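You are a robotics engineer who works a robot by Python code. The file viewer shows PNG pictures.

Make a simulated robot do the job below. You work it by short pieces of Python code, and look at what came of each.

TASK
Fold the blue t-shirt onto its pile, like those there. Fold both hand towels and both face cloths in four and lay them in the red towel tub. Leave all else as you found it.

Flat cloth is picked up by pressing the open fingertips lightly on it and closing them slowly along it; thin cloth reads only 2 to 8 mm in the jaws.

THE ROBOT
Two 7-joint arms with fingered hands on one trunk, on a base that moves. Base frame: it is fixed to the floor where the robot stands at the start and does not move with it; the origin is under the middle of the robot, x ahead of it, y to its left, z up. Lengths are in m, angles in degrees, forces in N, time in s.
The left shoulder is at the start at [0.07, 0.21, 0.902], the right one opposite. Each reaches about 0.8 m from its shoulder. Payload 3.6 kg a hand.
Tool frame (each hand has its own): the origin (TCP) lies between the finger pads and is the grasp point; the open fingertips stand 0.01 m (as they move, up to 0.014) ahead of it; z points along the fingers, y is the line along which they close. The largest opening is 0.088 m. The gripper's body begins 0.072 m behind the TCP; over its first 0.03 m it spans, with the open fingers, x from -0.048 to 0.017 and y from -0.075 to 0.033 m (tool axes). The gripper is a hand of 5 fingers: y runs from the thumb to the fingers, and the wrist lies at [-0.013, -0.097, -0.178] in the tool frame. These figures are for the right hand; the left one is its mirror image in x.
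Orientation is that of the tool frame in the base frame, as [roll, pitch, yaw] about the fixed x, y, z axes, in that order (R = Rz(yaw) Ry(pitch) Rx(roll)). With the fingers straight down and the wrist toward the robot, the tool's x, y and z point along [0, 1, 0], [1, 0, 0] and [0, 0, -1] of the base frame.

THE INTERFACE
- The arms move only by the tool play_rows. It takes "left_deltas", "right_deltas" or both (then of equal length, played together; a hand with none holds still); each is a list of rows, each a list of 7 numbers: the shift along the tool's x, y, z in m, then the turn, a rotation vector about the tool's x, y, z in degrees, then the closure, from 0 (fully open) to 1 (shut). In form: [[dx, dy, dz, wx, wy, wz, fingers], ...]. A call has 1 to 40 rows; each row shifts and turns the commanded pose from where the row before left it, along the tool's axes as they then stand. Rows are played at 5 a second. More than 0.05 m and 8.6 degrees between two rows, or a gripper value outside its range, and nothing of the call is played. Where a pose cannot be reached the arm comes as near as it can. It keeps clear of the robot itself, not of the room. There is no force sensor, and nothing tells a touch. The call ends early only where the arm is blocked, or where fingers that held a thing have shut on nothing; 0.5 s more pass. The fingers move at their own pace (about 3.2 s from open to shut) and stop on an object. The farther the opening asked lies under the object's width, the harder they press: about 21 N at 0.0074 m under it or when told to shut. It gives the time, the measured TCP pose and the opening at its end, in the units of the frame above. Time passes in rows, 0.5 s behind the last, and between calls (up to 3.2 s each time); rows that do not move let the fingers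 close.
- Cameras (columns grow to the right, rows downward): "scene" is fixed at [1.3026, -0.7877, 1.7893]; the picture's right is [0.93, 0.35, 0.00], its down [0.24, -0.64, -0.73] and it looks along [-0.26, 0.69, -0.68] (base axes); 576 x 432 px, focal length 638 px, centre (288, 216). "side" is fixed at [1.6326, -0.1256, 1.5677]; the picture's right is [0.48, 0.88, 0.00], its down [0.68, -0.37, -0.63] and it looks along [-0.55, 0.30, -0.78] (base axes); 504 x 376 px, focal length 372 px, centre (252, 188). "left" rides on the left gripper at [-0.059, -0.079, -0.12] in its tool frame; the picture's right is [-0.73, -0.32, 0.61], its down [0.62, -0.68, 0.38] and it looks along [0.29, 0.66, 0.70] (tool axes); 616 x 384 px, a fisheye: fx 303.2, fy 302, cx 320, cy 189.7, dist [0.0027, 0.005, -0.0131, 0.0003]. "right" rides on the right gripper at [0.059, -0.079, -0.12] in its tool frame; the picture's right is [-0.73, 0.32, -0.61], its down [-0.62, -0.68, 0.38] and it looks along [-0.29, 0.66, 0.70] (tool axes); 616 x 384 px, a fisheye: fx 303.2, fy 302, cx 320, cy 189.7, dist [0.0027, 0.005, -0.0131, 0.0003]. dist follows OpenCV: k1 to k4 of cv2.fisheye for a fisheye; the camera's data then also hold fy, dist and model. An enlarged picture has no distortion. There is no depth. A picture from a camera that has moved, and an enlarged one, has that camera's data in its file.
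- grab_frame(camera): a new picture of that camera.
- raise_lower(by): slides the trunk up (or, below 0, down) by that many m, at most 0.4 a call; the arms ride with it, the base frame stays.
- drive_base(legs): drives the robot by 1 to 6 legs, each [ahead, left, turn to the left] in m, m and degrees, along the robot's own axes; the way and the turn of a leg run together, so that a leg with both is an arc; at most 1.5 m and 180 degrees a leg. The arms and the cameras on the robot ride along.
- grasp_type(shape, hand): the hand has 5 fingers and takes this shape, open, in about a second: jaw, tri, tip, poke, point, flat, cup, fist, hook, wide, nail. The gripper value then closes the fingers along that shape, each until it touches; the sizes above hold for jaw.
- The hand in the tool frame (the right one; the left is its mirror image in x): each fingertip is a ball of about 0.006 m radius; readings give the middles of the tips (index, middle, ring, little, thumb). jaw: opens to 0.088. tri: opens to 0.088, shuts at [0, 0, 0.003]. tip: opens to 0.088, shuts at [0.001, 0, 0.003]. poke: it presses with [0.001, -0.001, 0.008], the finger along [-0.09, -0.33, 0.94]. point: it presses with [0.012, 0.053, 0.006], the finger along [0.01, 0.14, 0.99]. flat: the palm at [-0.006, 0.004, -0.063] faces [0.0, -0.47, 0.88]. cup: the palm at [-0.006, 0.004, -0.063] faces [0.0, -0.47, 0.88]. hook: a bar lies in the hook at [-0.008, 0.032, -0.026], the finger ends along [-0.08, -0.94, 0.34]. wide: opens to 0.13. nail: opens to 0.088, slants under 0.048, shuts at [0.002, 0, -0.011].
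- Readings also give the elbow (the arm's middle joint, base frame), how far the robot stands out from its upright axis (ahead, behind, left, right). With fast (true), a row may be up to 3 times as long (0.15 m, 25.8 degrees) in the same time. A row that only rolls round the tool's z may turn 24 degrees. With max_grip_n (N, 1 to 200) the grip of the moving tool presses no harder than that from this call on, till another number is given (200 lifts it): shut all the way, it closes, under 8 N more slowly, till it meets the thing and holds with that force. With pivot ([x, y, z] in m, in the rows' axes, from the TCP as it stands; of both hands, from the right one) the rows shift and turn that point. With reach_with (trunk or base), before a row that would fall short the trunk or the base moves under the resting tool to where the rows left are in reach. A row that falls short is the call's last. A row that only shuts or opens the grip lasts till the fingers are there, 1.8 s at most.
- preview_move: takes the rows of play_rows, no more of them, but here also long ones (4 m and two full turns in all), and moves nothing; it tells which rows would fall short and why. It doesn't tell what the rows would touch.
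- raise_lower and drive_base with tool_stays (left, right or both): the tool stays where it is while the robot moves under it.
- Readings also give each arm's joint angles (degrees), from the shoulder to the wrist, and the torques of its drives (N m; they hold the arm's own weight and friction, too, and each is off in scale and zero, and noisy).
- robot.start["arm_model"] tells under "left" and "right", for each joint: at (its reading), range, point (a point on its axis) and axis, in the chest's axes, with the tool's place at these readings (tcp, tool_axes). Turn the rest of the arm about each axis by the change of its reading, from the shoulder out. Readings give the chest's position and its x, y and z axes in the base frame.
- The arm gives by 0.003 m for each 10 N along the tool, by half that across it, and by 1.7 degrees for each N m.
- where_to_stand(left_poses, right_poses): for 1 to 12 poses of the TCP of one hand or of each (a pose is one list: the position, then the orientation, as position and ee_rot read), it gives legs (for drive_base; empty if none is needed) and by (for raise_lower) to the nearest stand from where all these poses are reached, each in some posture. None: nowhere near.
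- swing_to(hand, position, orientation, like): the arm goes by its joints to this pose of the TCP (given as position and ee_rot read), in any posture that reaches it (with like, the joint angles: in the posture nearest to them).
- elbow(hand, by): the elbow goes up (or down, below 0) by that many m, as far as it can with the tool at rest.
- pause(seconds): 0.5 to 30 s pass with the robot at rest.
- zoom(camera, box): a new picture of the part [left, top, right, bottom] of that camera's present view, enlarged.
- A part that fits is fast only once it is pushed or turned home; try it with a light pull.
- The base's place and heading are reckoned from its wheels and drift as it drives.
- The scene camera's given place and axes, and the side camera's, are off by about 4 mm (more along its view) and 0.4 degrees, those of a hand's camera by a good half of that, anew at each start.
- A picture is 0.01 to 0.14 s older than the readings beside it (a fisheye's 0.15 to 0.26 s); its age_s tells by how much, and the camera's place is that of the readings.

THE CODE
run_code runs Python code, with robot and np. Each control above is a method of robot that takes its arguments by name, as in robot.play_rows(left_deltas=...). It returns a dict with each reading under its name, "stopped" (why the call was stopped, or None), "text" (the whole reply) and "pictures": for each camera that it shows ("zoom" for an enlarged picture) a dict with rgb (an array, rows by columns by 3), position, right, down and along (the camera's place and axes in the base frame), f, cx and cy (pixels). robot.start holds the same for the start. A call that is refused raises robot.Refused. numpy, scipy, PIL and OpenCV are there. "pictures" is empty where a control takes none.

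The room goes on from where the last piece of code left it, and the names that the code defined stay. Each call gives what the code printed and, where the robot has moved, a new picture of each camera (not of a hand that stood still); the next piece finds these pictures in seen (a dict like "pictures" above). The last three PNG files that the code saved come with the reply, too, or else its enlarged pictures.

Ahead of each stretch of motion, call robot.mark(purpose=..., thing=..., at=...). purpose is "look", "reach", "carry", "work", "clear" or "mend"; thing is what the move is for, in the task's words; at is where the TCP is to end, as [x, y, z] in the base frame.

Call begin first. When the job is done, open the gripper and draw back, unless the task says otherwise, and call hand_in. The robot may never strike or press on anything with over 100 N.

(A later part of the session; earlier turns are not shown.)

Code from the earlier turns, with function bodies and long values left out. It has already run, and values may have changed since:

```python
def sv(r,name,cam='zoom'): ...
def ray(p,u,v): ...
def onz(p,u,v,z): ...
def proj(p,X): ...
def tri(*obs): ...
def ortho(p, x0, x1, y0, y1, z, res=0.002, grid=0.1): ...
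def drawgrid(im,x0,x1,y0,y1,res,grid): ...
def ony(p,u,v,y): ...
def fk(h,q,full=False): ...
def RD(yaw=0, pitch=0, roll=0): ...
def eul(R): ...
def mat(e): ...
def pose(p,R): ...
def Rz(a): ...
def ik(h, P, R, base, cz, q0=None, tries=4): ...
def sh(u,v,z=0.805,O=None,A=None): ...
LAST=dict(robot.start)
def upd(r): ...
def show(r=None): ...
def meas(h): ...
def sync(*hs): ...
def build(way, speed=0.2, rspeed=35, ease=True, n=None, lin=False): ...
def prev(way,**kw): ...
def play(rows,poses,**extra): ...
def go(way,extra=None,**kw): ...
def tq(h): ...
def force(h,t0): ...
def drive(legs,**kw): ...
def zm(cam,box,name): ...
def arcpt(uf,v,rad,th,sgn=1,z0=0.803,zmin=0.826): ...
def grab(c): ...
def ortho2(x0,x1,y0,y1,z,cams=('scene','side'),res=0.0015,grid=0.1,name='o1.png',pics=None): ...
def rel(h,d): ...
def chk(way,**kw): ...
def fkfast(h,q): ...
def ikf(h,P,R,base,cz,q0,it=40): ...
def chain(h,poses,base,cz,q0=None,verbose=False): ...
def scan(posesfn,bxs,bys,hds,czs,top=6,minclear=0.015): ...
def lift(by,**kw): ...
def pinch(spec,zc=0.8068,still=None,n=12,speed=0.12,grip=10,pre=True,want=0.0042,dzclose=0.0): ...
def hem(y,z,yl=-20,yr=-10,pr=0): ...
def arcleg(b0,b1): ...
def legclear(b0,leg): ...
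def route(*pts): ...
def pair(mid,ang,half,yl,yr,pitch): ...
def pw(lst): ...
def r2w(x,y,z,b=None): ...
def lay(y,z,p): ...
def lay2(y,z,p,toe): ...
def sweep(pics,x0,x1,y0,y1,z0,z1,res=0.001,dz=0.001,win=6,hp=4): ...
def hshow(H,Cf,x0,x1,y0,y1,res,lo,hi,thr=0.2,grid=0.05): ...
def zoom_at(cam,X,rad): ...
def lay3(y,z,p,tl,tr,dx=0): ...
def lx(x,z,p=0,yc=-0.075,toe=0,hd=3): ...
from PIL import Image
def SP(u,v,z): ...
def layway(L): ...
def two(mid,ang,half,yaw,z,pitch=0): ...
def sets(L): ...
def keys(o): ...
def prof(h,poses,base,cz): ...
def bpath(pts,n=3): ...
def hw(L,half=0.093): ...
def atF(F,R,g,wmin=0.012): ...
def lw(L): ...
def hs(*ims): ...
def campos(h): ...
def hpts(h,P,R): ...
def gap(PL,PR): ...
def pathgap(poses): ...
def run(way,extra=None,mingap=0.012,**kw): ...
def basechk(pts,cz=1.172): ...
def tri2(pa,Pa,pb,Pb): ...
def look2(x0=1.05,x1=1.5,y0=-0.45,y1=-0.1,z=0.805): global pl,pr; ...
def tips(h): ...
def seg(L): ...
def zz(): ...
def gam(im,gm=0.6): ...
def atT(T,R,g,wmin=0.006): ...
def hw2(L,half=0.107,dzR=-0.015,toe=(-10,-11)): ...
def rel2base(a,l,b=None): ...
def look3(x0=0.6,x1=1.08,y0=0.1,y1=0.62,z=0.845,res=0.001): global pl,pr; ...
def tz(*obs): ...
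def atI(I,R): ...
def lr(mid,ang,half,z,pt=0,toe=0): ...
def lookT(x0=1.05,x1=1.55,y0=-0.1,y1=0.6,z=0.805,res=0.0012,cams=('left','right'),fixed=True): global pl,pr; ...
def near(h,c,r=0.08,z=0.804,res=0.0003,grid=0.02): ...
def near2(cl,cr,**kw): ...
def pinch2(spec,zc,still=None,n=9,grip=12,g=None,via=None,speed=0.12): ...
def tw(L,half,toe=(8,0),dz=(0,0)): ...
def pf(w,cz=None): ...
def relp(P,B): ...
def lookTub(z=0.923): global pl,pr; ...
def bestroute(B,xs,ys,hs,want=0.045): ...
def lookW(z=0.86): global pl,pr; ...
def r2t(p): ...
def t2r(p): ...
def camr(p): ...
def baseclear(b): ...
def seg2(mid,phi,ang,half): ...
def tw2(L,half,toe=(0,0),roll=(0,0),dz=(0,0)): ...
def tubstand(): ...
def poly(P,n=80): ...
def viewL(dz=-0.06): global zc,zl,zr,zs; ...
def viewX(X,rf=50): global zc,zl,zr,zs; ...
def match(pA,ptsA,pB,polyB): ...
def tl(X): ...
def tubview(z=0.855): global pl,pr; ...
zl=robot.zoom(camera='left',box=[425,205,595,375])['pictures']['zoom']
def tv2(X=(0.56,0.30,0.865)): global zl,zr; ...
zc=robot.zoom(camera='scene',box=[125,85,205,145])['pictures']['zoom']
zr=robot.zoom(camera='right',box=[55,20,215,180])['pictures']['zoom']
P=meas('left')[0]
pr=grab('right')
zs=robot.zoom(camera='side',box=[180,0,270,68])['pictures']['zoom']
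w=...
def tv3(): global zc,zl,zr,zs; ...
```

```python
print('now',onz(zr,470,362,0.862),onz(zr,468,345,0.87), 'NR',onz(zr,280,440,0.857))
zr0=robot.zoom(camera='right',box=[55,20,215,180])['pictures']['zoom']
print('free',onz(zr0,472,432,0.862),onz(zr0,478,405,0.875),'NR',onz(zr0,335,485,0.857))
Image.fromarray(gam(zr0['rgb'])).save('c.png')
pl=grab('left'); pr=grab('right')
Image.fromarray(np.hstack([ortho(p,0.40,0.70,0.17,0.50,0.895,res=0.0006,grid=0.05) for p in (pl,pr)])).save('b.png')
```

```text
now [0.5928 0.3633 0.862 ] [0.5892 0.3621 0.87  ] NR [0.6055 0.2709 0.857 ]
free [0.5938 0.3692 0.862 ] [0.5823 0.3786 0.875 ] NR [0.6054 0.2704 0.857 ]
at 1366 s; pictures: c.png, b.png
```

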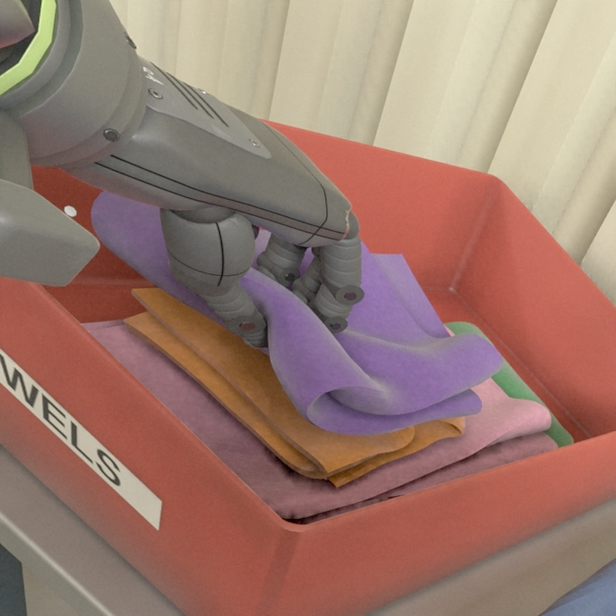

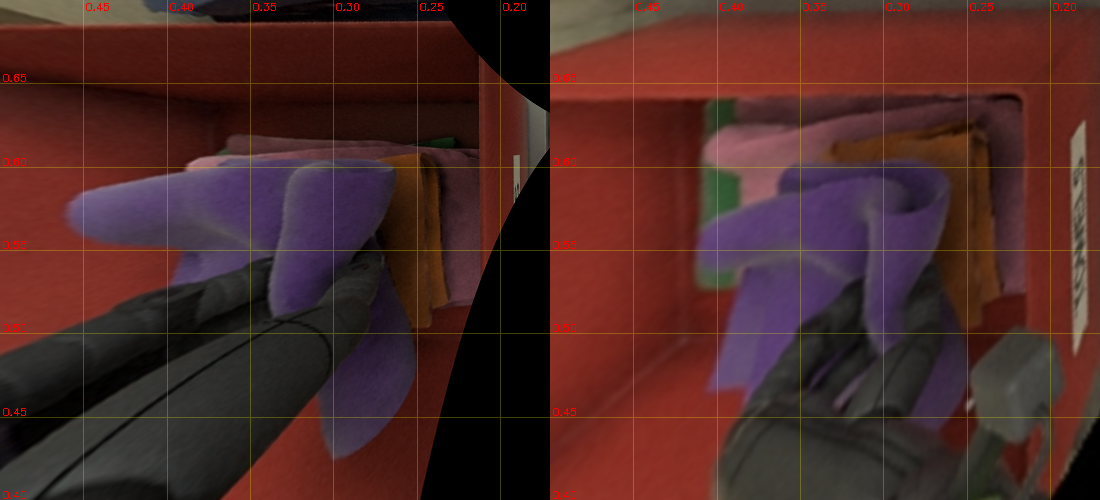

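```python
tp=tips('left'); print(tp); F=(tp[0]+tp[1])/2+[0.002,0,0]; F[2]=0.91
Ra=RD(91,8); Rb=RD(91,0)
w={'left':[(atF(F,Ra,0.7),Ra,0.7),(atF(F+[0,-0.002,0],Rb,0.52),Rb,0.52),(atF(F+[0,-0.008,0.02],RD(91,-4),0.52),RD(91,-4),0.52),(atF(F+[0,-0.004,0.07],RD(91,-4),0.52),RD(91,-4),0.52),(np.array([0.50,0.33,1.06]),RD(86,0),0.52)]}
print([np.round(x[0],3) for x in w['left']]); pf(w)
robot.mark(purpose='clear',thing='purple face cloth',at=[0.50,0.33,1.06])
run(w,speed=0.11); tubview(0.895)
```

```text
[[0.5536 0.2853 0.9141]
 [0.5395 0.2855 0.9141]
 [0.5244 0.2812 0.9151]
 [0.5135 0.2783 0.9259]
 [0.5476 0.2667 0.9098]]
[array([0.549, 0.266, 0.91 ]), array([0.549, 0.256, 0.913]), array([0.549, 0.251, 0.935]), array([0.549, 0.255, 0.985]), array([0.5 , 0.33, 1.06])]
{'left': [21, 23, 23, 23, 26]}
t 1370.4 err mm {'left': [-0.2, -0.2, 0.0]} w 0.0417 0.048
at 1370 s; pictures: scene, left, side, a.png, b.png, c.png
```

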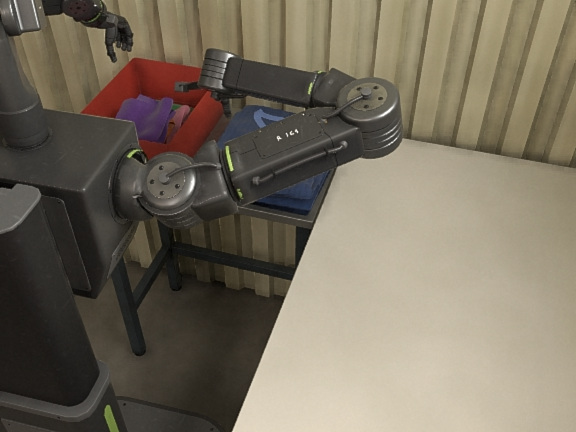

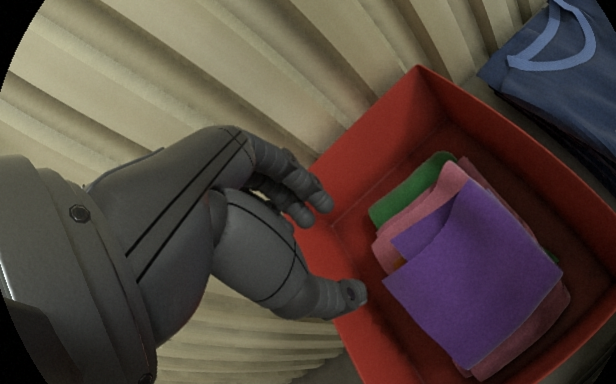

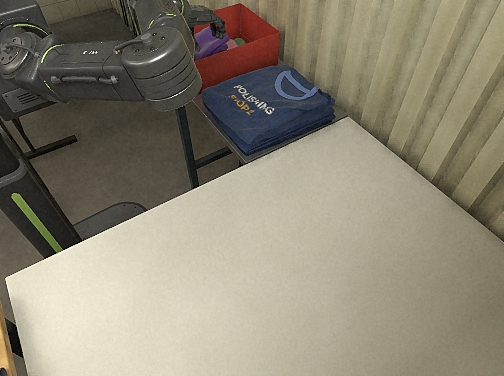

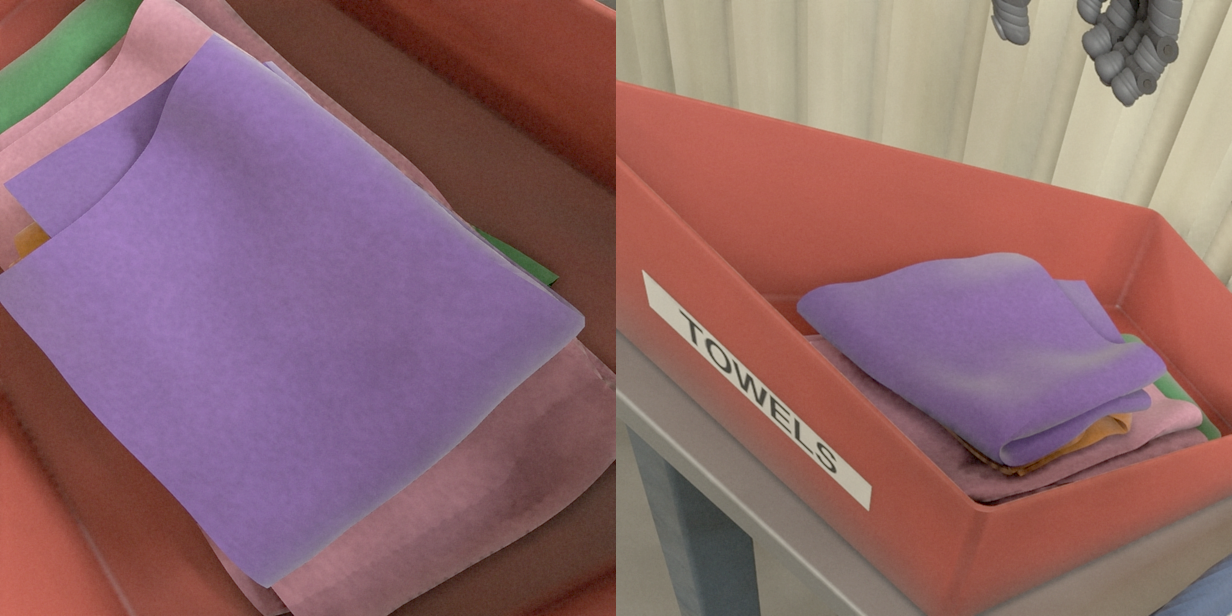

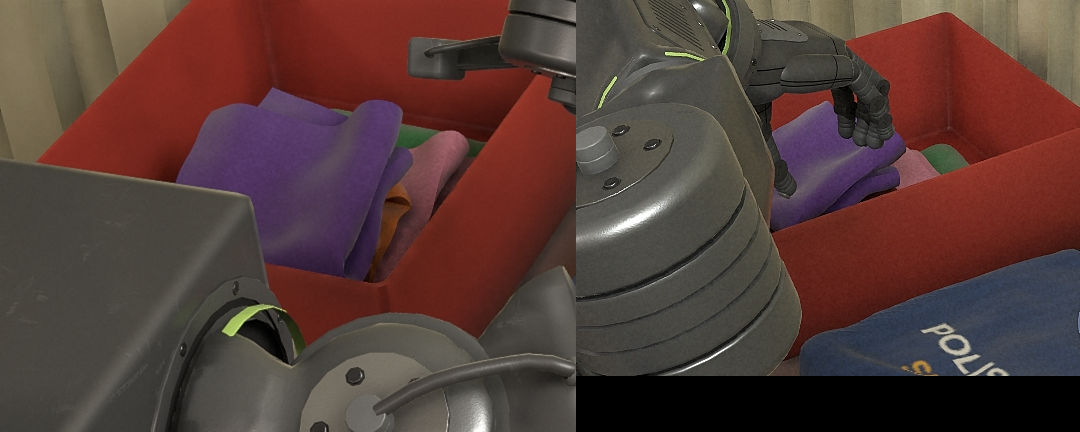

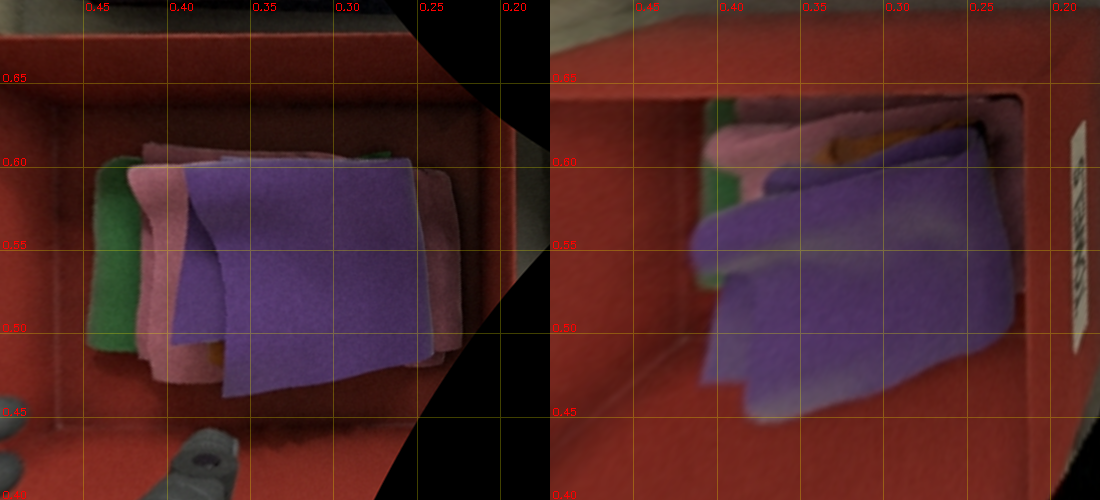

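```python
zl=robot.zoom(camera='left',box=[355,150,585,380])['pictures']['zoom']; zr=robot.zoom(camera='right',box=[65,40,185,160])['pictures']['zoom']
Image.fromarray(gam(zl['rgb'])).save('a.png'); Image.fromarray(gam(zr['rgb'])).save('b.png')
z2=robot.zoom(camera='left',box=[365,210,445,290])['pictures']['zoom']; Image.fromarray(gam(z2['rgb'])).save('c.png')
```

```text
at 1370 s; pictures: a.png, b.png, c.png
```

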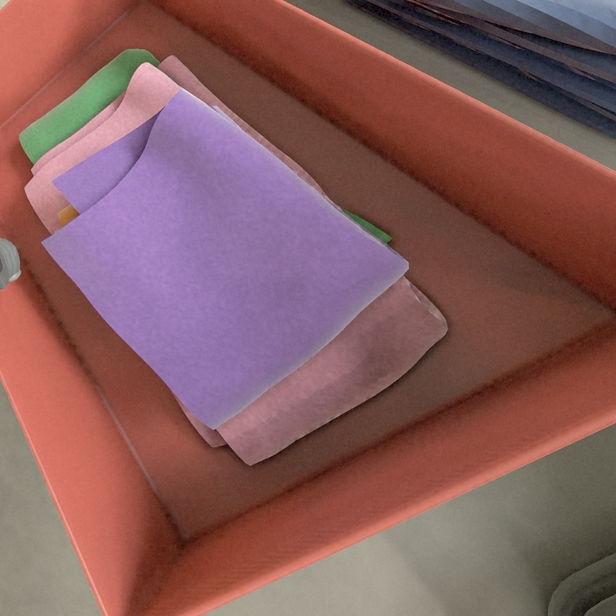

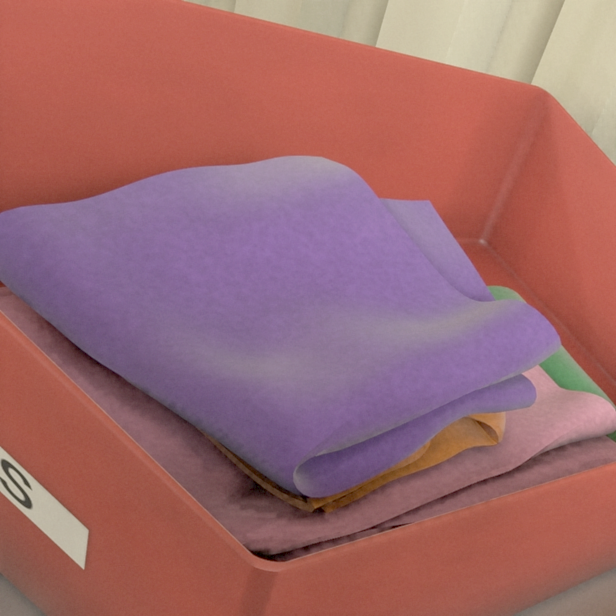

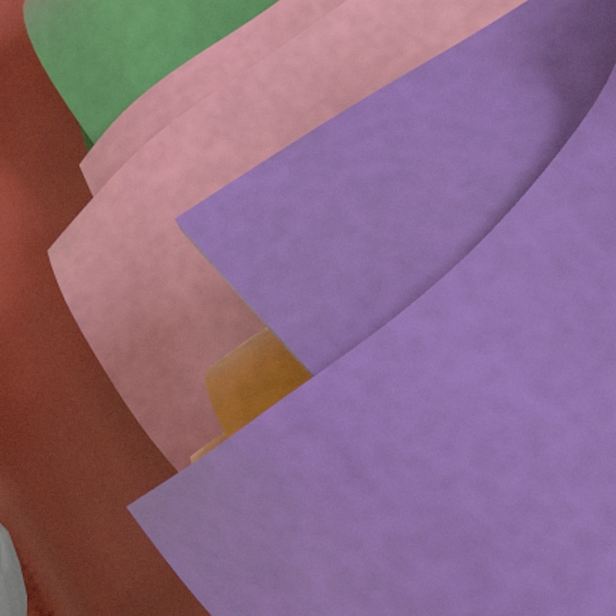

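```python
for n,a,c in [('c2',(53,180),(430,201)),('c1',(42,241),(325,160)),('tube',(180,90),(555,335)),('closed',(408,268),(300,480)),('spineL',(217,428),(0,215)),('botTube',(214,107),(535,390))]:
    print(n,tz((zl,*a),(zr,*c)))
b=LAST['robot x, y, heading']
for P,yw,pt in [((0.32,0.28,0.98),35,15),((0.34,0.30,0.99),35,18),((0.33,0.26,0.99),40,15),((0.35,0.30,0.99),25,15)]:
    R=RD(yw,pt); print(P,yw,prof('left',[(np.array([0.42,0.31,1.04]),RD(60,6)),(np.array(P),R)],b,1.176),'cam',np.round(np.array(P)+R@[-0.059,-0.079,-0.12],3))
pl=grab('left'); print('switch', [np.round(ray(pl,15,100)[0]+ray(pl,15,100)[1]*t,2) for t in (0.3,0.4,0.5)])
```

```text
c2 (array([0.4987, 0.3828, 0.9197]), [0.002, 0.002])
c1 (array([0.4664, 0.3595, 0.9091]), [0.0018, 0.0018])
tube (array([0.5924, 0.3692, 0.932 ]), [0.0021, 0.0021])
closed (array([0.6061, 0.2551, 0.8816]), [0.0006, 0.0006])
spineL (array([0.4884, 0.2397, 0.8906]), [0.0002, 0.0002])
botTube (array([0.6018, 0.3602, 0.9066]), [0.0016, 0.0016])
(0.32, 0.28, 0.98) 35 [35, 22] cam [0.266 0.17  1.075]
(0.34, 0.3, 0.99) 35 [35, 22] cam [0.282 0.187 1.08 ]
(0.33, 0.26, 0.99) 40 [35, 30] cam [0.286 0.146 1.085]
(0.35, 0.3, 0.99) 25 [35, 13] cam [0.278 0.201 1.085]
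switch [array([0.39, 0.49, 1.26]), array([0.34, 0.57, 1.28]), array([0.28, 0.65, 1.31])]
at 1370 s; pictures: none, as the robot has not moved
```

```python
w={'left':[(np.array([0.42,0.31,1.04]),RD(60,6),None),(np.array([0.325,0.28,0.985]),RD(35,15),None)]}
robot.mark(purpose='look',thing='purple face cloth: its open side',at=[0.325,0.28,0.985])
run(w,speed=0.15)
pl=grab('left'); u_,v_=proj(pl,[0.49,0.33,0.88]); print(u_,v_)
zl=robot.zoom(camera='left',box=[int(u_-70),int(v_-70),int(u_+70),int(v_+70)])['pictures']['zoom']; Image.fromarray(gam(zl['rgb'])).save('a.png')
```

```text
t 1373.5 err mm {'left': [0.1, -0.4, -0.5]} w 0.0417 0.048
401.3093604313385 156.06138221996596
at 1373 s; pictures: scene, left, side, a.png
```

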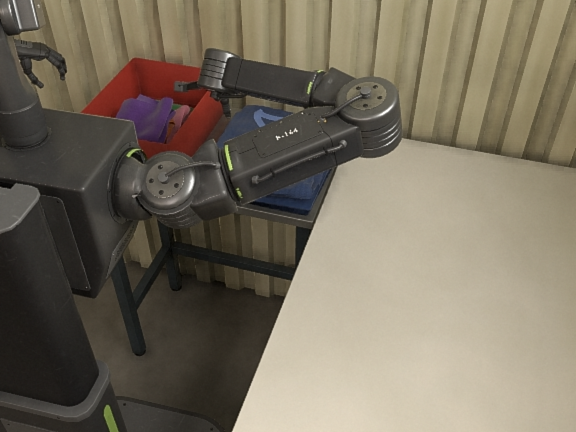

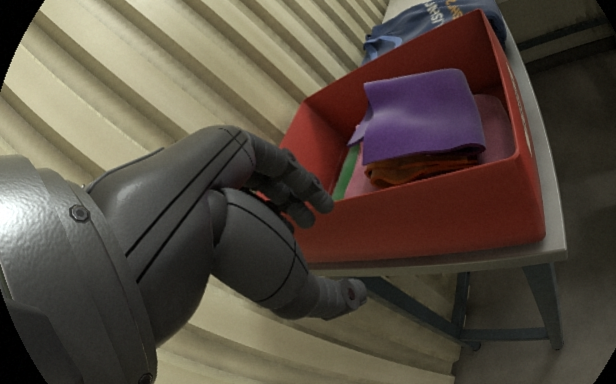

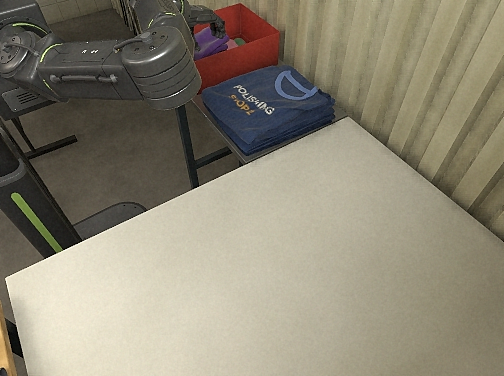

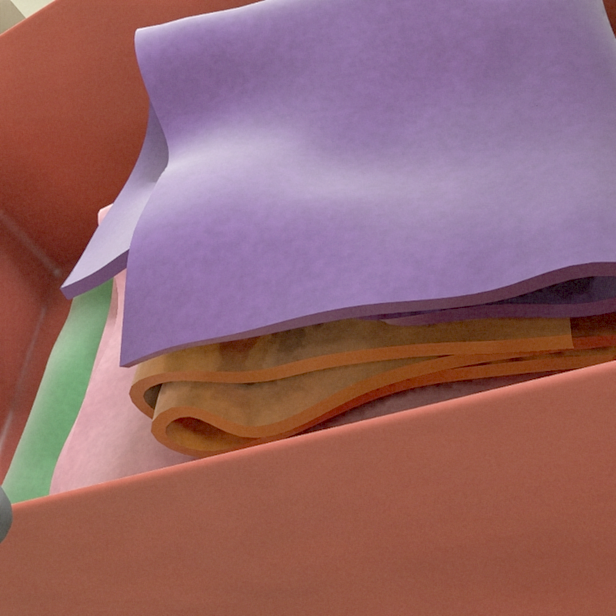

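```python
from PIL import Image
for c in ['scene','side','left','right']:
    r=robot.grab_frame(camera=c)
    p=r['pictures'][c]
    print(c,p['rgb'].shape,np.round(p['position'],3))
    Image.fromarray(p['rgb']).save(f'/tmp/g_{c}.png')
```

```text
scene (432, 576, 3) [ 1.303 -0.788  1.789]
side (376, 504, 3) [ 1.633 -0.126  1.568]
left (384, 616, 3) [0.27  0.17  1.081]
right (384, 616, 3) [0.796 0.066 1.177]
at 1373 s; pictures: g_side.png, g_left.png, g_right.png
```

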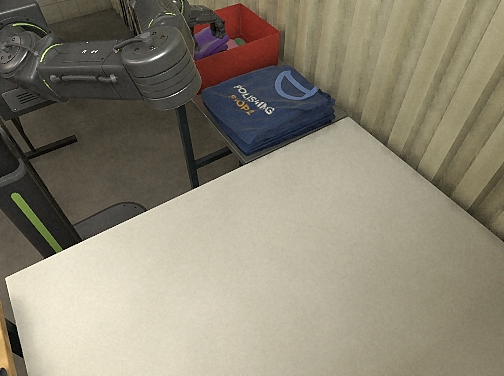

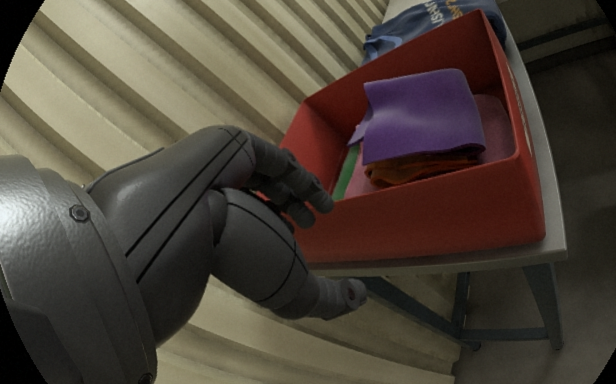

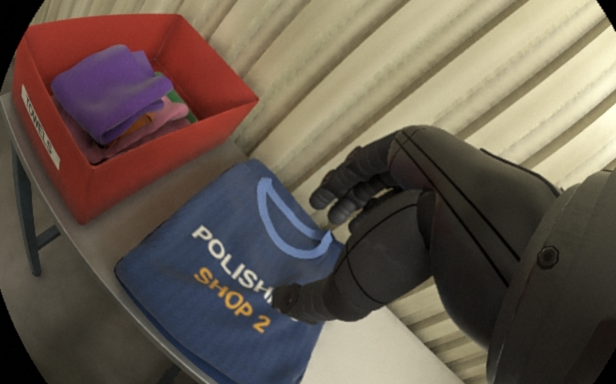

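```python
def zsave(c,box,name,g=0.7,scale=1):
    r=robot.zoom(camera=c,box=box)
    p=r['pictures']['zoom']
    im=(255*(p['rgb']/255.)**g).astype(np.uint8)
    I=Image.fromarray(im)
    if scale!=1: I=I.resize((int(I.width*scale),int(I.height*scale)),Image.LANCZOS)
    I.save(name); print(c,I.size)
    return p
pL=zsave('left',[325,50,515,210],'/tmp/zl.png',0.6,1.6)
pR=zsave('right',[35,25,215,175],'/tmp/zr.png',0.6,1.6)
r=robot.grab_frame(camera='scene'); ps=r['pictures']['scene']
u=proj(ps,np.array([0.55,0.31,0.9])); print(u)
u=np.array(u).ravel()
pS=zsave('scene',[int(u[0]-55),max(0,int(u[1]-42)),int(u[0]+55),max(0,int(u[1]-42))+83],'/tmp/zs.png',0.7,1.6)
```

```text
left (985, 985)
right (985, 985)
[158.9842 123.08  ]
scene (921, 691)
at 1373 s; pictures: zl.png, zr.png, zs.png
```

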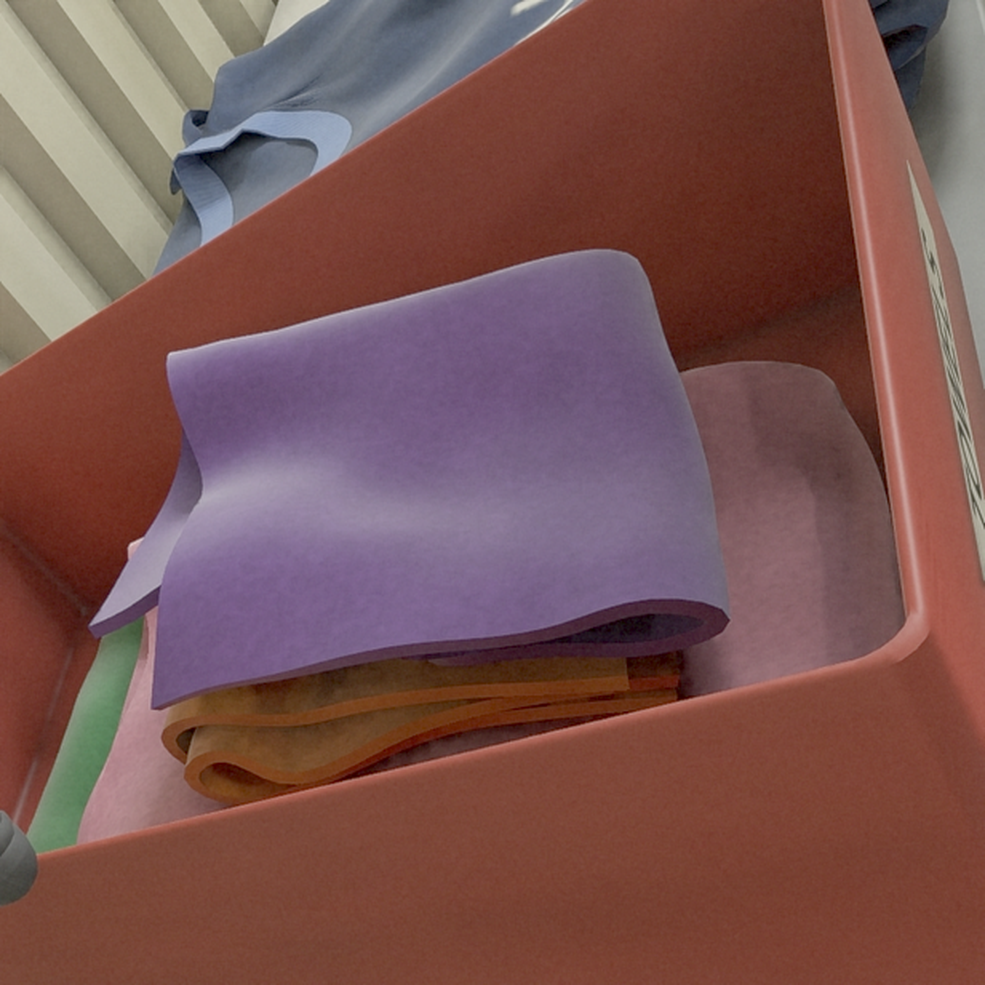

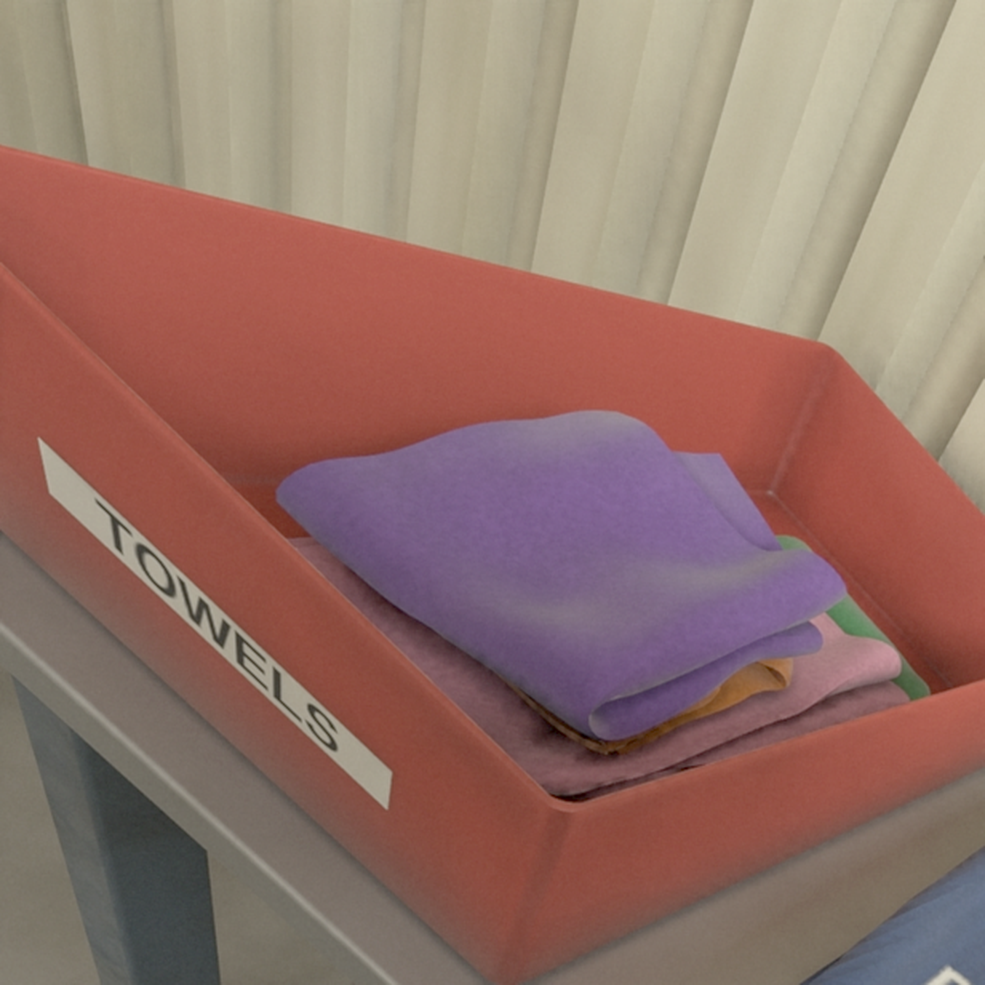

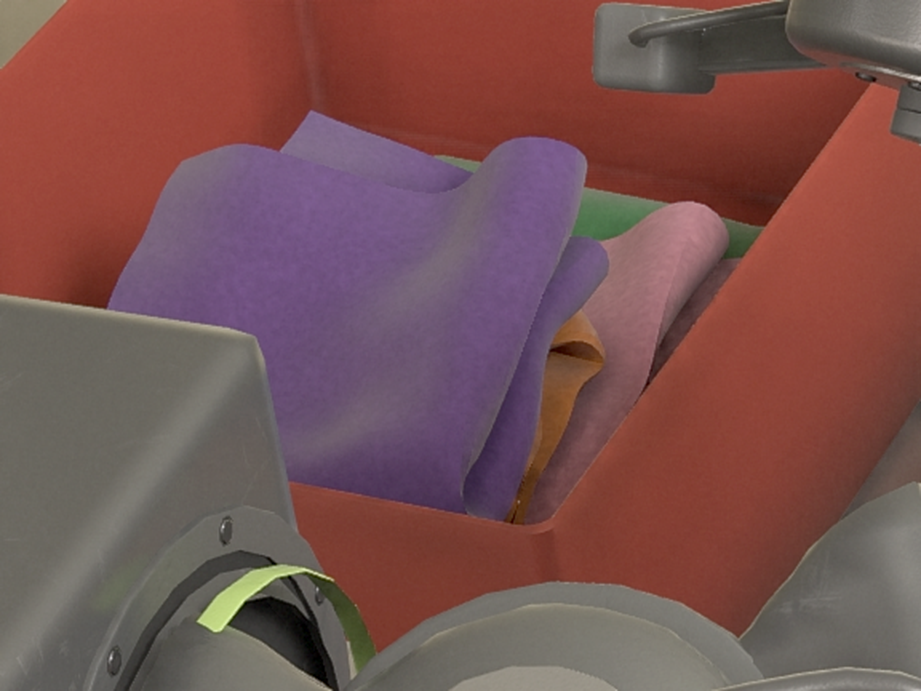

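```python
for P,R in [((0.365,0.37,0.975),RD(35,45)),((0.36,0.35,0.975),RD(35,45)),((0.365,0.40,0.975),RD(45,45)),((0.36,0.38,0.97),RD(40,42))]:
    w={'left':[(np.array(P),R,None)]}
    cam=np.array(P)+R@np.array([-0.059,-0.079,-0.12])
    print(P,np.round(cam,3),chk(w)[0]); pf(w)
```

```text
(0.365, 0.37, 0.975) [0.284 0.241 1.004] True
{'left': [9]}
(0.36, 0.35, 0.975) [0.279 0.221 1.004] True
{'left': [13]}
(0.365, 0.4, 0.975) [0.307 0.259 1.004] True
{'left': [17]}
(0.36, 0.38, 0.97) [0.291 0.245 1.006] True
{'left': [16]}
at 1373 s; pictures: scene, side
```

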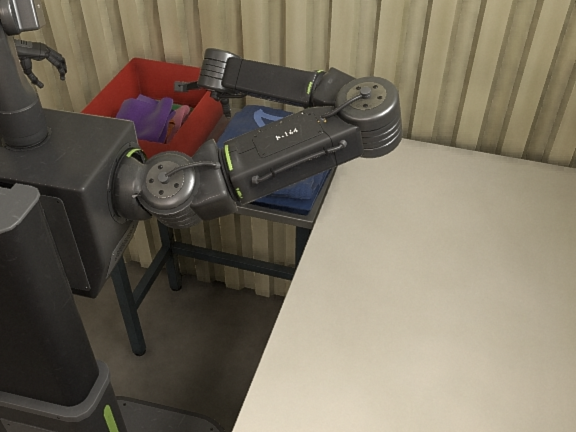

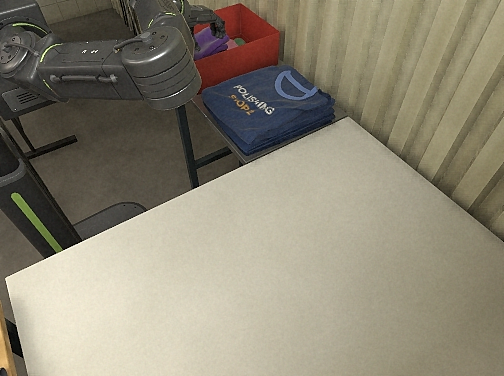

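```python
P=np.array([0.365,0.405,0.975]); R=RD(44,50)
robot.mark(purpose='look',thing='purple face cloth',at=[float(x) for x in P])
run({'left':[(P,R,None)]})
show()
pl=grab('left'); u_,v_=proj(pl,np.array([0.51,0.32,0.90])); print(u_,v_)
r_=85
zl=zsave('left',[int(u_-r_),int(v_-r_),int(min(616,u_+r_)),int(v_+r_)],'/tmp/zl.png',0.55,1.7)
```

```text
t 1375.6 err mm {'left': [0.2, 0.7, -1.0]} w 0.0421 0.048
left [0.3652, 0.4057, 0.974] [129.9, -0.1, 134.1] w 0.0421 q [62.3, 35.3, -50.0, 30.9, 150.7, -59.7, -97.9] elb [0.307, 0.002, 1.071]
right [0.8305, 0.183, 1.0806] [165.9, 0.3, -166.6] w 0.048 q [121.4, 62.9, -111.1, 140.2, -125.6, 66.4, -102.3] elb [1.152, -0.0411, 1.253]
base [0.697, -0.2833, 93.4] chest [0.6953, -0.2825, 1.1764] t 1375.6 stopped None
593.0802582976587 158.62087460903624
left (1047, 1047)
at 1376 s; pictures: scene, left, side, zl.png
```

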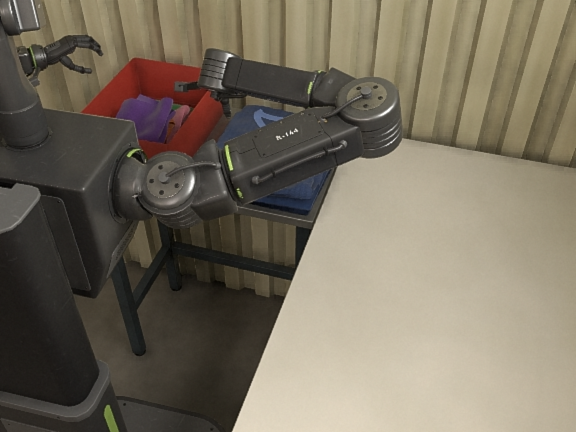

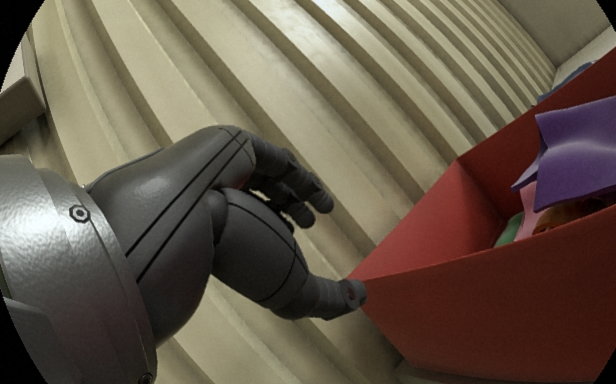

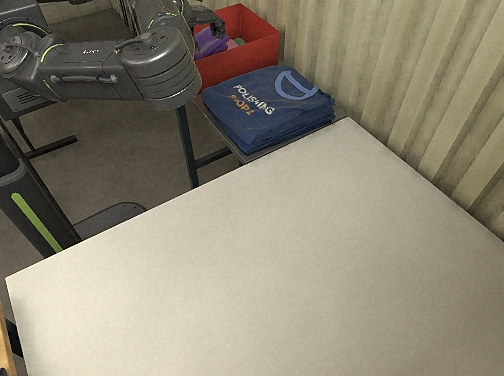

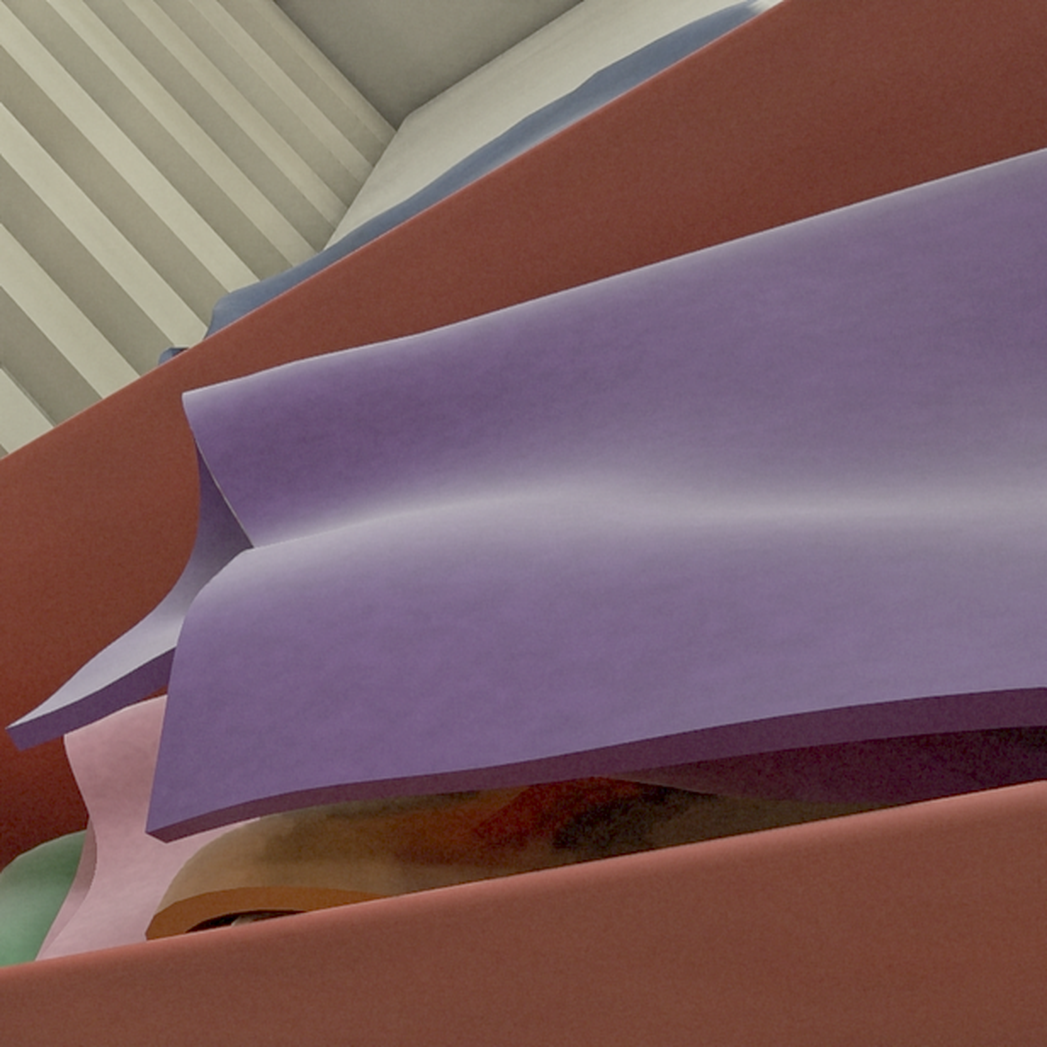

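```python
def boost(rgb,g=0.4,lo=0,hi=None):
    a=rgb.astype(float); hi=hi or np.percentile(a,99)
    return (255*np.clip((a-lo)/(hi-lo),0,1)**g).astype(np.uint8)
a=pL['rgb'][365:445,235:470]
Image.fromarray(boost(a,0.55)).resize((235*6,80*6),Image.BICUBIC).save('/tmp/c1.png')
pl=grab('left')
r=robot.zoom(camera='left',box=[556,170,616,230]); z2=r['pictures']['zoom']
Image.fromarray(boost(z2['rgb'],0.5)).resize((1000,1000),Image.BICUBIC).save('/tmp/c2.png')
```

```text
at 1376 s; pictures: c1.png, c2.png
```

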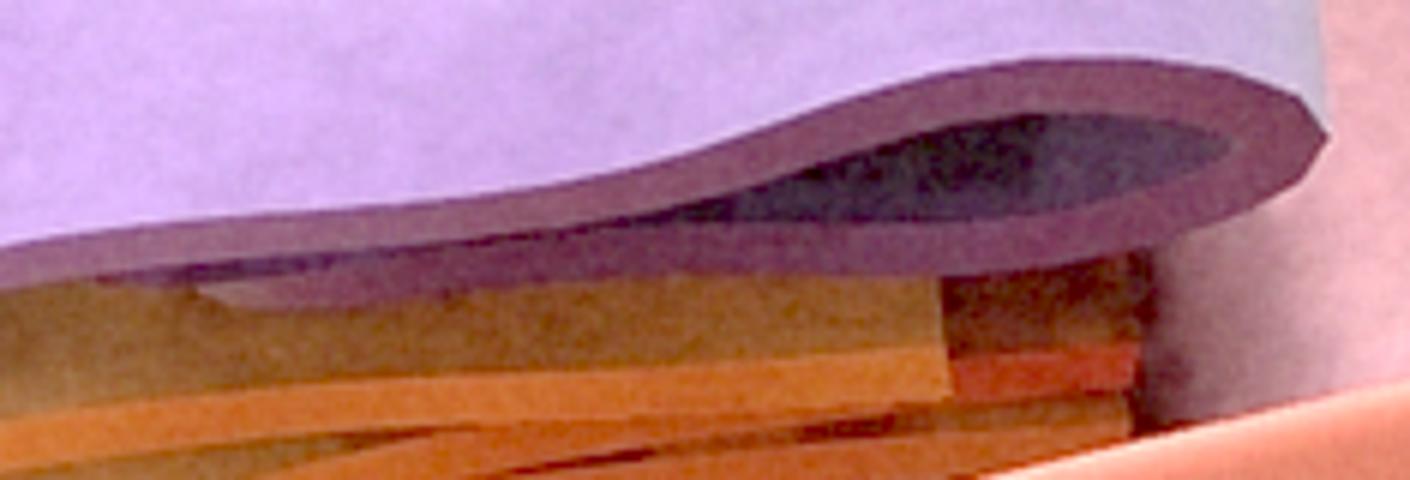

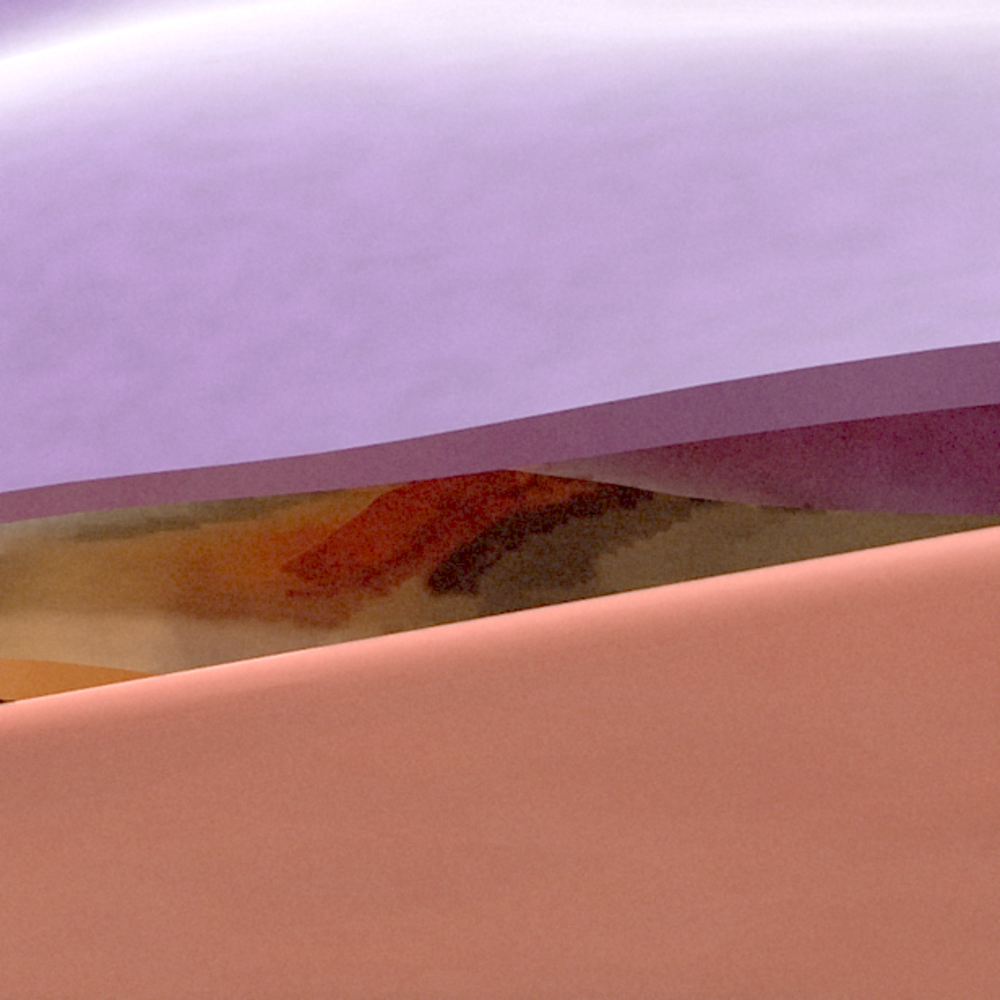

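```python
A=lambda u,v:(pL,u/1.6,v/1.6); B=lambda u,v:(zl,u/1.7,v/1.7); C=lambda u,v:(pR,u/1.6,v/1.6)
pSc=camr(pS); S=lambda u,v:(pSc,u/1.6,v/1.6)
for n,obs in {'c1':[A(153,707),B(147,832)],'c2':[A(89,627),B(7,727),C(720,453)],'c2s':[A(89,627),B(7,727),S(310,111)],'tube':[A(168,352),B(183,393),C(843,585)],'tubeS':[A(168,352),B(183,393),S(583,152)]}.items():
    X,e=tri(*obs); print(n,np.round(X,3),e)
print('layer1 far edge')
L1S=[(u/1.6,v/1.6) for u,v in [(182,160),(240,145),(280,152),(330,168),(400,188),(445,191),(470,175),(490,152),(515,139),(555,139),(583,152)]]
match(zl,[(u/1.7,v/1.7) for u,v in [(170,690),(187,615),(215,575),(253,547),(235,515),(220,490),(205,462)]],pSc,L1S)
print('layer2 far edge')
L2S=[(u/1.6,v/1.6) for u,v in [(310,111),(380,138),(470,171)]]
match(zl,[(u/1.7,v/1.7) for u,v in [(55,692),(100,660),(140,625),(170,595),(190,555)]],pSc,L2S)
print('layer1 left edge')
LA=[(u/1.6,v/1.6) for u,v in [(153,707),(250,680),(330,660),(420,645),(500,636),(570,615),(640,598),(700,600),(728,620)]]
match(zl,[(u/1.7,v/1.7) for u,v in [(300,793),(450,772),(600,748),(750,720),(900,698),(1040,688)]],pL,LA)
```

```text
c1 [0.47  0.364 0.902] [0.0006, 0.0006]
c2 [0.494 0.384 0.916] [0.0014, 0.001, 0.001]
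c2s [0.508 0.395 0.909] [0.0027, 0.0012, 0.0028]
tube [0.591 0.37  0.931] [0.0007, 0.0011, 0.0008]
tubeS [0.608 0.378 0.925] [0.0021, 0.002, 0.0006]
layer1 far edge
(100.0, 405.88235294117646) [0.488 0.358 0.914] [0.0, 0.0] [118.  99.]
(110.0, 361.7647058823529) [0.546 0.377 0.903] [0.0, 0.0] [249. 117.]
(126.47058823529412, 338.2352941176471) [0.5   0.349 0.924] [0.0001, 0.0001] [129.  96.]
(148.8235294117647, 321.7647058823529) [0.499 0.343 0.926] [0.0, 0.0] [120.  98.]
(138.23529411764707, 302.94117647058823) [0.507 0.345 0.929] [0.0, 0.0] [138.  94.]
(129.41176470588235, 288.2352941176471) [0.572 0.37  0.915] [0.0001, 0.0001] [290. 112.]
(120.58823529411765, 271.7647058823529) [0.577 0.371 0.919] [0.0001, 0.0001] [298. 105.]
layer2 far edge
(32.35294117647059, 407.05882352941177) [0.538 0.4   0.901] [0.0, 0.0] [255.  93.]
(58.82352941176471, 388.2352941176471) [0.558 0.4   0.897] [0.0, 0.0] [294. 107.]
(82.3529411764706, 367.64705882352945) [0.561 0.392 0.9  ] [0.0015, 0.0015] [293. 107.]
(100.0, 350.0) [0.564 0.386 0.904] [0.0024, 0.0024] [292. 106.]
(111.76470588235294, 326.47058823529414) [0.568 0.38  0.908] [0.0021, 0.0021] [293. 107.]
layer1 left edge
(176.47058823529412, 466.47058823529414) [0.467 0.344 0.904] [0.0002, 0.0002] [129. 433.]
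(264.70588235294116, 454.11764705882354) [0.47  0.332 0.901] [0.0001, 0.0001] [159. 424.]
(352.94117647058823, 440.0) [0.473 0.321 0.897] [0.0001, 0.0001] [189. 417.]
(441.1764705882353, 423.5294117647059) [0.472 0.31  0.897] [0.0001, 0.0001] [213. 411.]
(529.4117647058823, 410.5882352941177) [0.471 0.301 0.896] [0.0, 0.0] [235. 408.]
(611.7647058823529, 404.70588235294116) [0.473 0.295 0.893] [0.0001, 0.0001] [257. 404.]
at 1376 s; pictures: none, as the robot has not moved
```

```python
L1R=[(u/1.6,v/1.6) for u,v in [(610,411),(640,420),(662,440),(700,488),(740,530),(775,550),(810,550),(835,570),(843,585)]]
print('layer1 far edge')
match(pL,[(u/1.6,v/1.6) for u,v in [(158,620),(162,580),(176,543),(203,498),(197,465),(188,435),(175,400),(168,370)]],pR,L1R)
print('layer2 far edge')
L2R=[(u/1.6,v/1.6) for u,v in [(720,453),(750,500),(778,548)]]
match(pL,[(u/1.6,v/1.6) for u,v in [(110,592),(130,560),(150,525),(168,492),(180,455)]],pR,L2R)
print('fit of scene cam')
for X,(u,v) in [((0.494,0.384,0.916),(310,111)),((0.591,0.37,0.931),(583,152))]:
    print(np.array(proj(pSc,np.array(X)))*1.6,(u,v))
for nm,(u,v),z in [('rim NL',(908,645),0.93)]:
    print(nm,onz(pL,u/1.6,v/1.6,z))
for nm,(u,v),z in [('rim NR',(565,805),0.93),('rim FL',(828,345),0.93)]:
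    print(nm,onz(pR,u/1.6,v/1.6,z))
```

```text
layer1 far edge
(98.75, 387.5) [0.48 0.35 0.92] [0.0, 0.0] [395. 261.]
(101.25, 362.5) [0.489 0.347 0.926] [0.0, 0.0] [401. 263.]
(110.0, 339.375) [0.494 0.34  0.931] [0.0, 0.0] [398. 262.]
(126.875, 311.25) [0.499 0.329 0.936] [0.0, 0.0] [389. 259.]
(123.125, 290.625) [0.522 0.34  0.932] [0.0, 0.0] [428. 293.]
(117.5, 271.875) [0.559 0.361 0.92 ] [0.0, 0.0] [484. 344.]
(109.375, 250.0) [0.567 0.362 0.928] [0.0002, 0.0002] [497. 344.]
(105.0, 231.25) [0.573 0.362 0.935] [0.0001, 0.0001] [505. 344.]
layer2 far edge
(68.75, 370.0) [0.514 0.385 0.911] [0.0, 0.0] [466. 309.]
(81.25, 350.0) [0.527 0.382 0.909] [0.0, 0.0] [475. 323.]
(93.75, 328.125) [0.54  0.379 0.909] [0.0, 0.0] [482. 335.]
(105.0, 307.5) [0.55  0.373 0.912] [0.0005, 0.0005] [486. 342.]
(112.5, 284.375) [0.556 0.366 0.918] [0.0006, 0.0006] [486. 342.]
fit of scene cam
[246.1854 112.2906] (310, 111)
[514.0902 141.948 ] (583, 152)
rim NL [0.4053 0.1961 0.93  ]
rim NR [0.6623 0.1989 0.93  ]
rim FL [0.4056 0.5228 0.93  ]
at 1376 s; pictures: none, as the robot has not moved
```

```python
b=LAST['robot x, y, heading']
for cz in (1.176,1.25,1.32):
    for yaw in (90,75):
        out=[]
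        for pt in (0,-10,-18,-25):
            R=RD(yaw,pt); 
            poses=[(np.array([0.45,0.38,1.0]),RD(70,15)),(np.array([0.50,0.38,0.96]),R),(np.array([0.53,0.375,0.912]),R)]
            out.append(prof('left',poses,b,cz)[-1])
        print(cz,yaw,out)
    path=[((0.45,0.38,1.0),RD(70,15)),((0.53,0.37,0.91),RD(90,-15)),((0.53,0.27,1.03),RD(90,0)),((0.53,0.33,1.12),RD(90,0)),((0.53,0.33,1.19),RD(90,10)),((0.53,0.22,1.21),RD(90,10)),((0.53,0.13,1.21),RD(90,10)),((0.53,0.16,1.12),RD(90,5)),((0.53,0.28,1.06),RD(90,0)),((0.53,0.40,1.01),RD(90,-10)),((0.53,0.33,0.99),RD(90,10)),((0.53,0.26,0.91),RD(90,15))]
    print('path',prof('left',[(np.array(p),R) for p,R in path],b,cz))
```

```text
1.176 90 [32, 28, 23, 8]
1.176 75 [38, 31, 23, 2]
path [47, 24, 23, 22, 23, 17, 10, 13, 23, 22, 28, 20]
1.25 90 [36, 32, 19, -2]
1.25 75 [43, 32, 15, -5]
path [46, 28, 24, 25, 25, 19, 4, 8, 25, 27, 30, 22]
1.32 90 [35, 21, -9, -14]
1.32 75 [32, 17, -3, -16]
path [44, 12, 25, 27, 26, 19, -2, 8, 26, 24, 32, 27]
at 1376 s; pictures: none, as the robot has not moved
```

```python
RH=RD(90,-20)
P=np.array([0.505,0.365,0.965])
robot.mark(purpose='mend',thing='purple face cloth',at=[0.505,0.364,0.92])
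run({'left':[(np.array([0.43,0.395,1.01]),RD(68,18),0.35),(P,RH,0.2)]},speed=0.14)
show(); print(tips('left'))
X=np.array([0.525,0.36,0.915])
pl=grab('left'); u_,v_=proj(pl,X); print(u_,v_)
zl2=zsave('left',[int(u_-115),int(max(0,v_-115)),int(u_+115),int(min(384,v_+115))],'/tmp/zl.png',0.7,1.6)
pr=grab('right'); u_,v_=proj(pr,X)
zr2=zsave('right',[int(u_-55),int(max(0,v_-55)),int(u_+55),int(v_+55)],'/tmp/zr.png',0.6,1.6)
```

```text
t 1379.7 err mm {'left': [0.4, -0.0, 0.3]} w 0.069 0.048
left [0.5054, 0.365, 0.9653] [-160.0, -0.2, 179.7] w 0.069 q [94.9, 20.4, -103.6, 53.2, 92.2, -68.3, 29.8] elb [0.382, 0.062, 1.196]
right [0.8313, 0.1833, 1.0805] [165.9, 0.2, -166.5] w 0.048 q [121.3, 63.0, -111.1, 140.3, -125.8, 66.4, -102.2] elb [1.152, -0.0411, 1.253]
base [0.697, -0.2833, 93.4] chest [0.6961, -0.2822, 1.1771] t 1379.7 stopped None
[[0.5108 0.4015 0.9481]
 [0.496  0.401  0.9484]
 [0.4815 0.4036 0.9509]
 [0.4711 0.4077 0.9633]
 [0.5056 0.3241 0.9773]]
389.7941855881971 233.14135407747017
left (985, 985)
right (985, 985)
at 1380 s; pictures: scene, left, side, zl.png, zr.png
```

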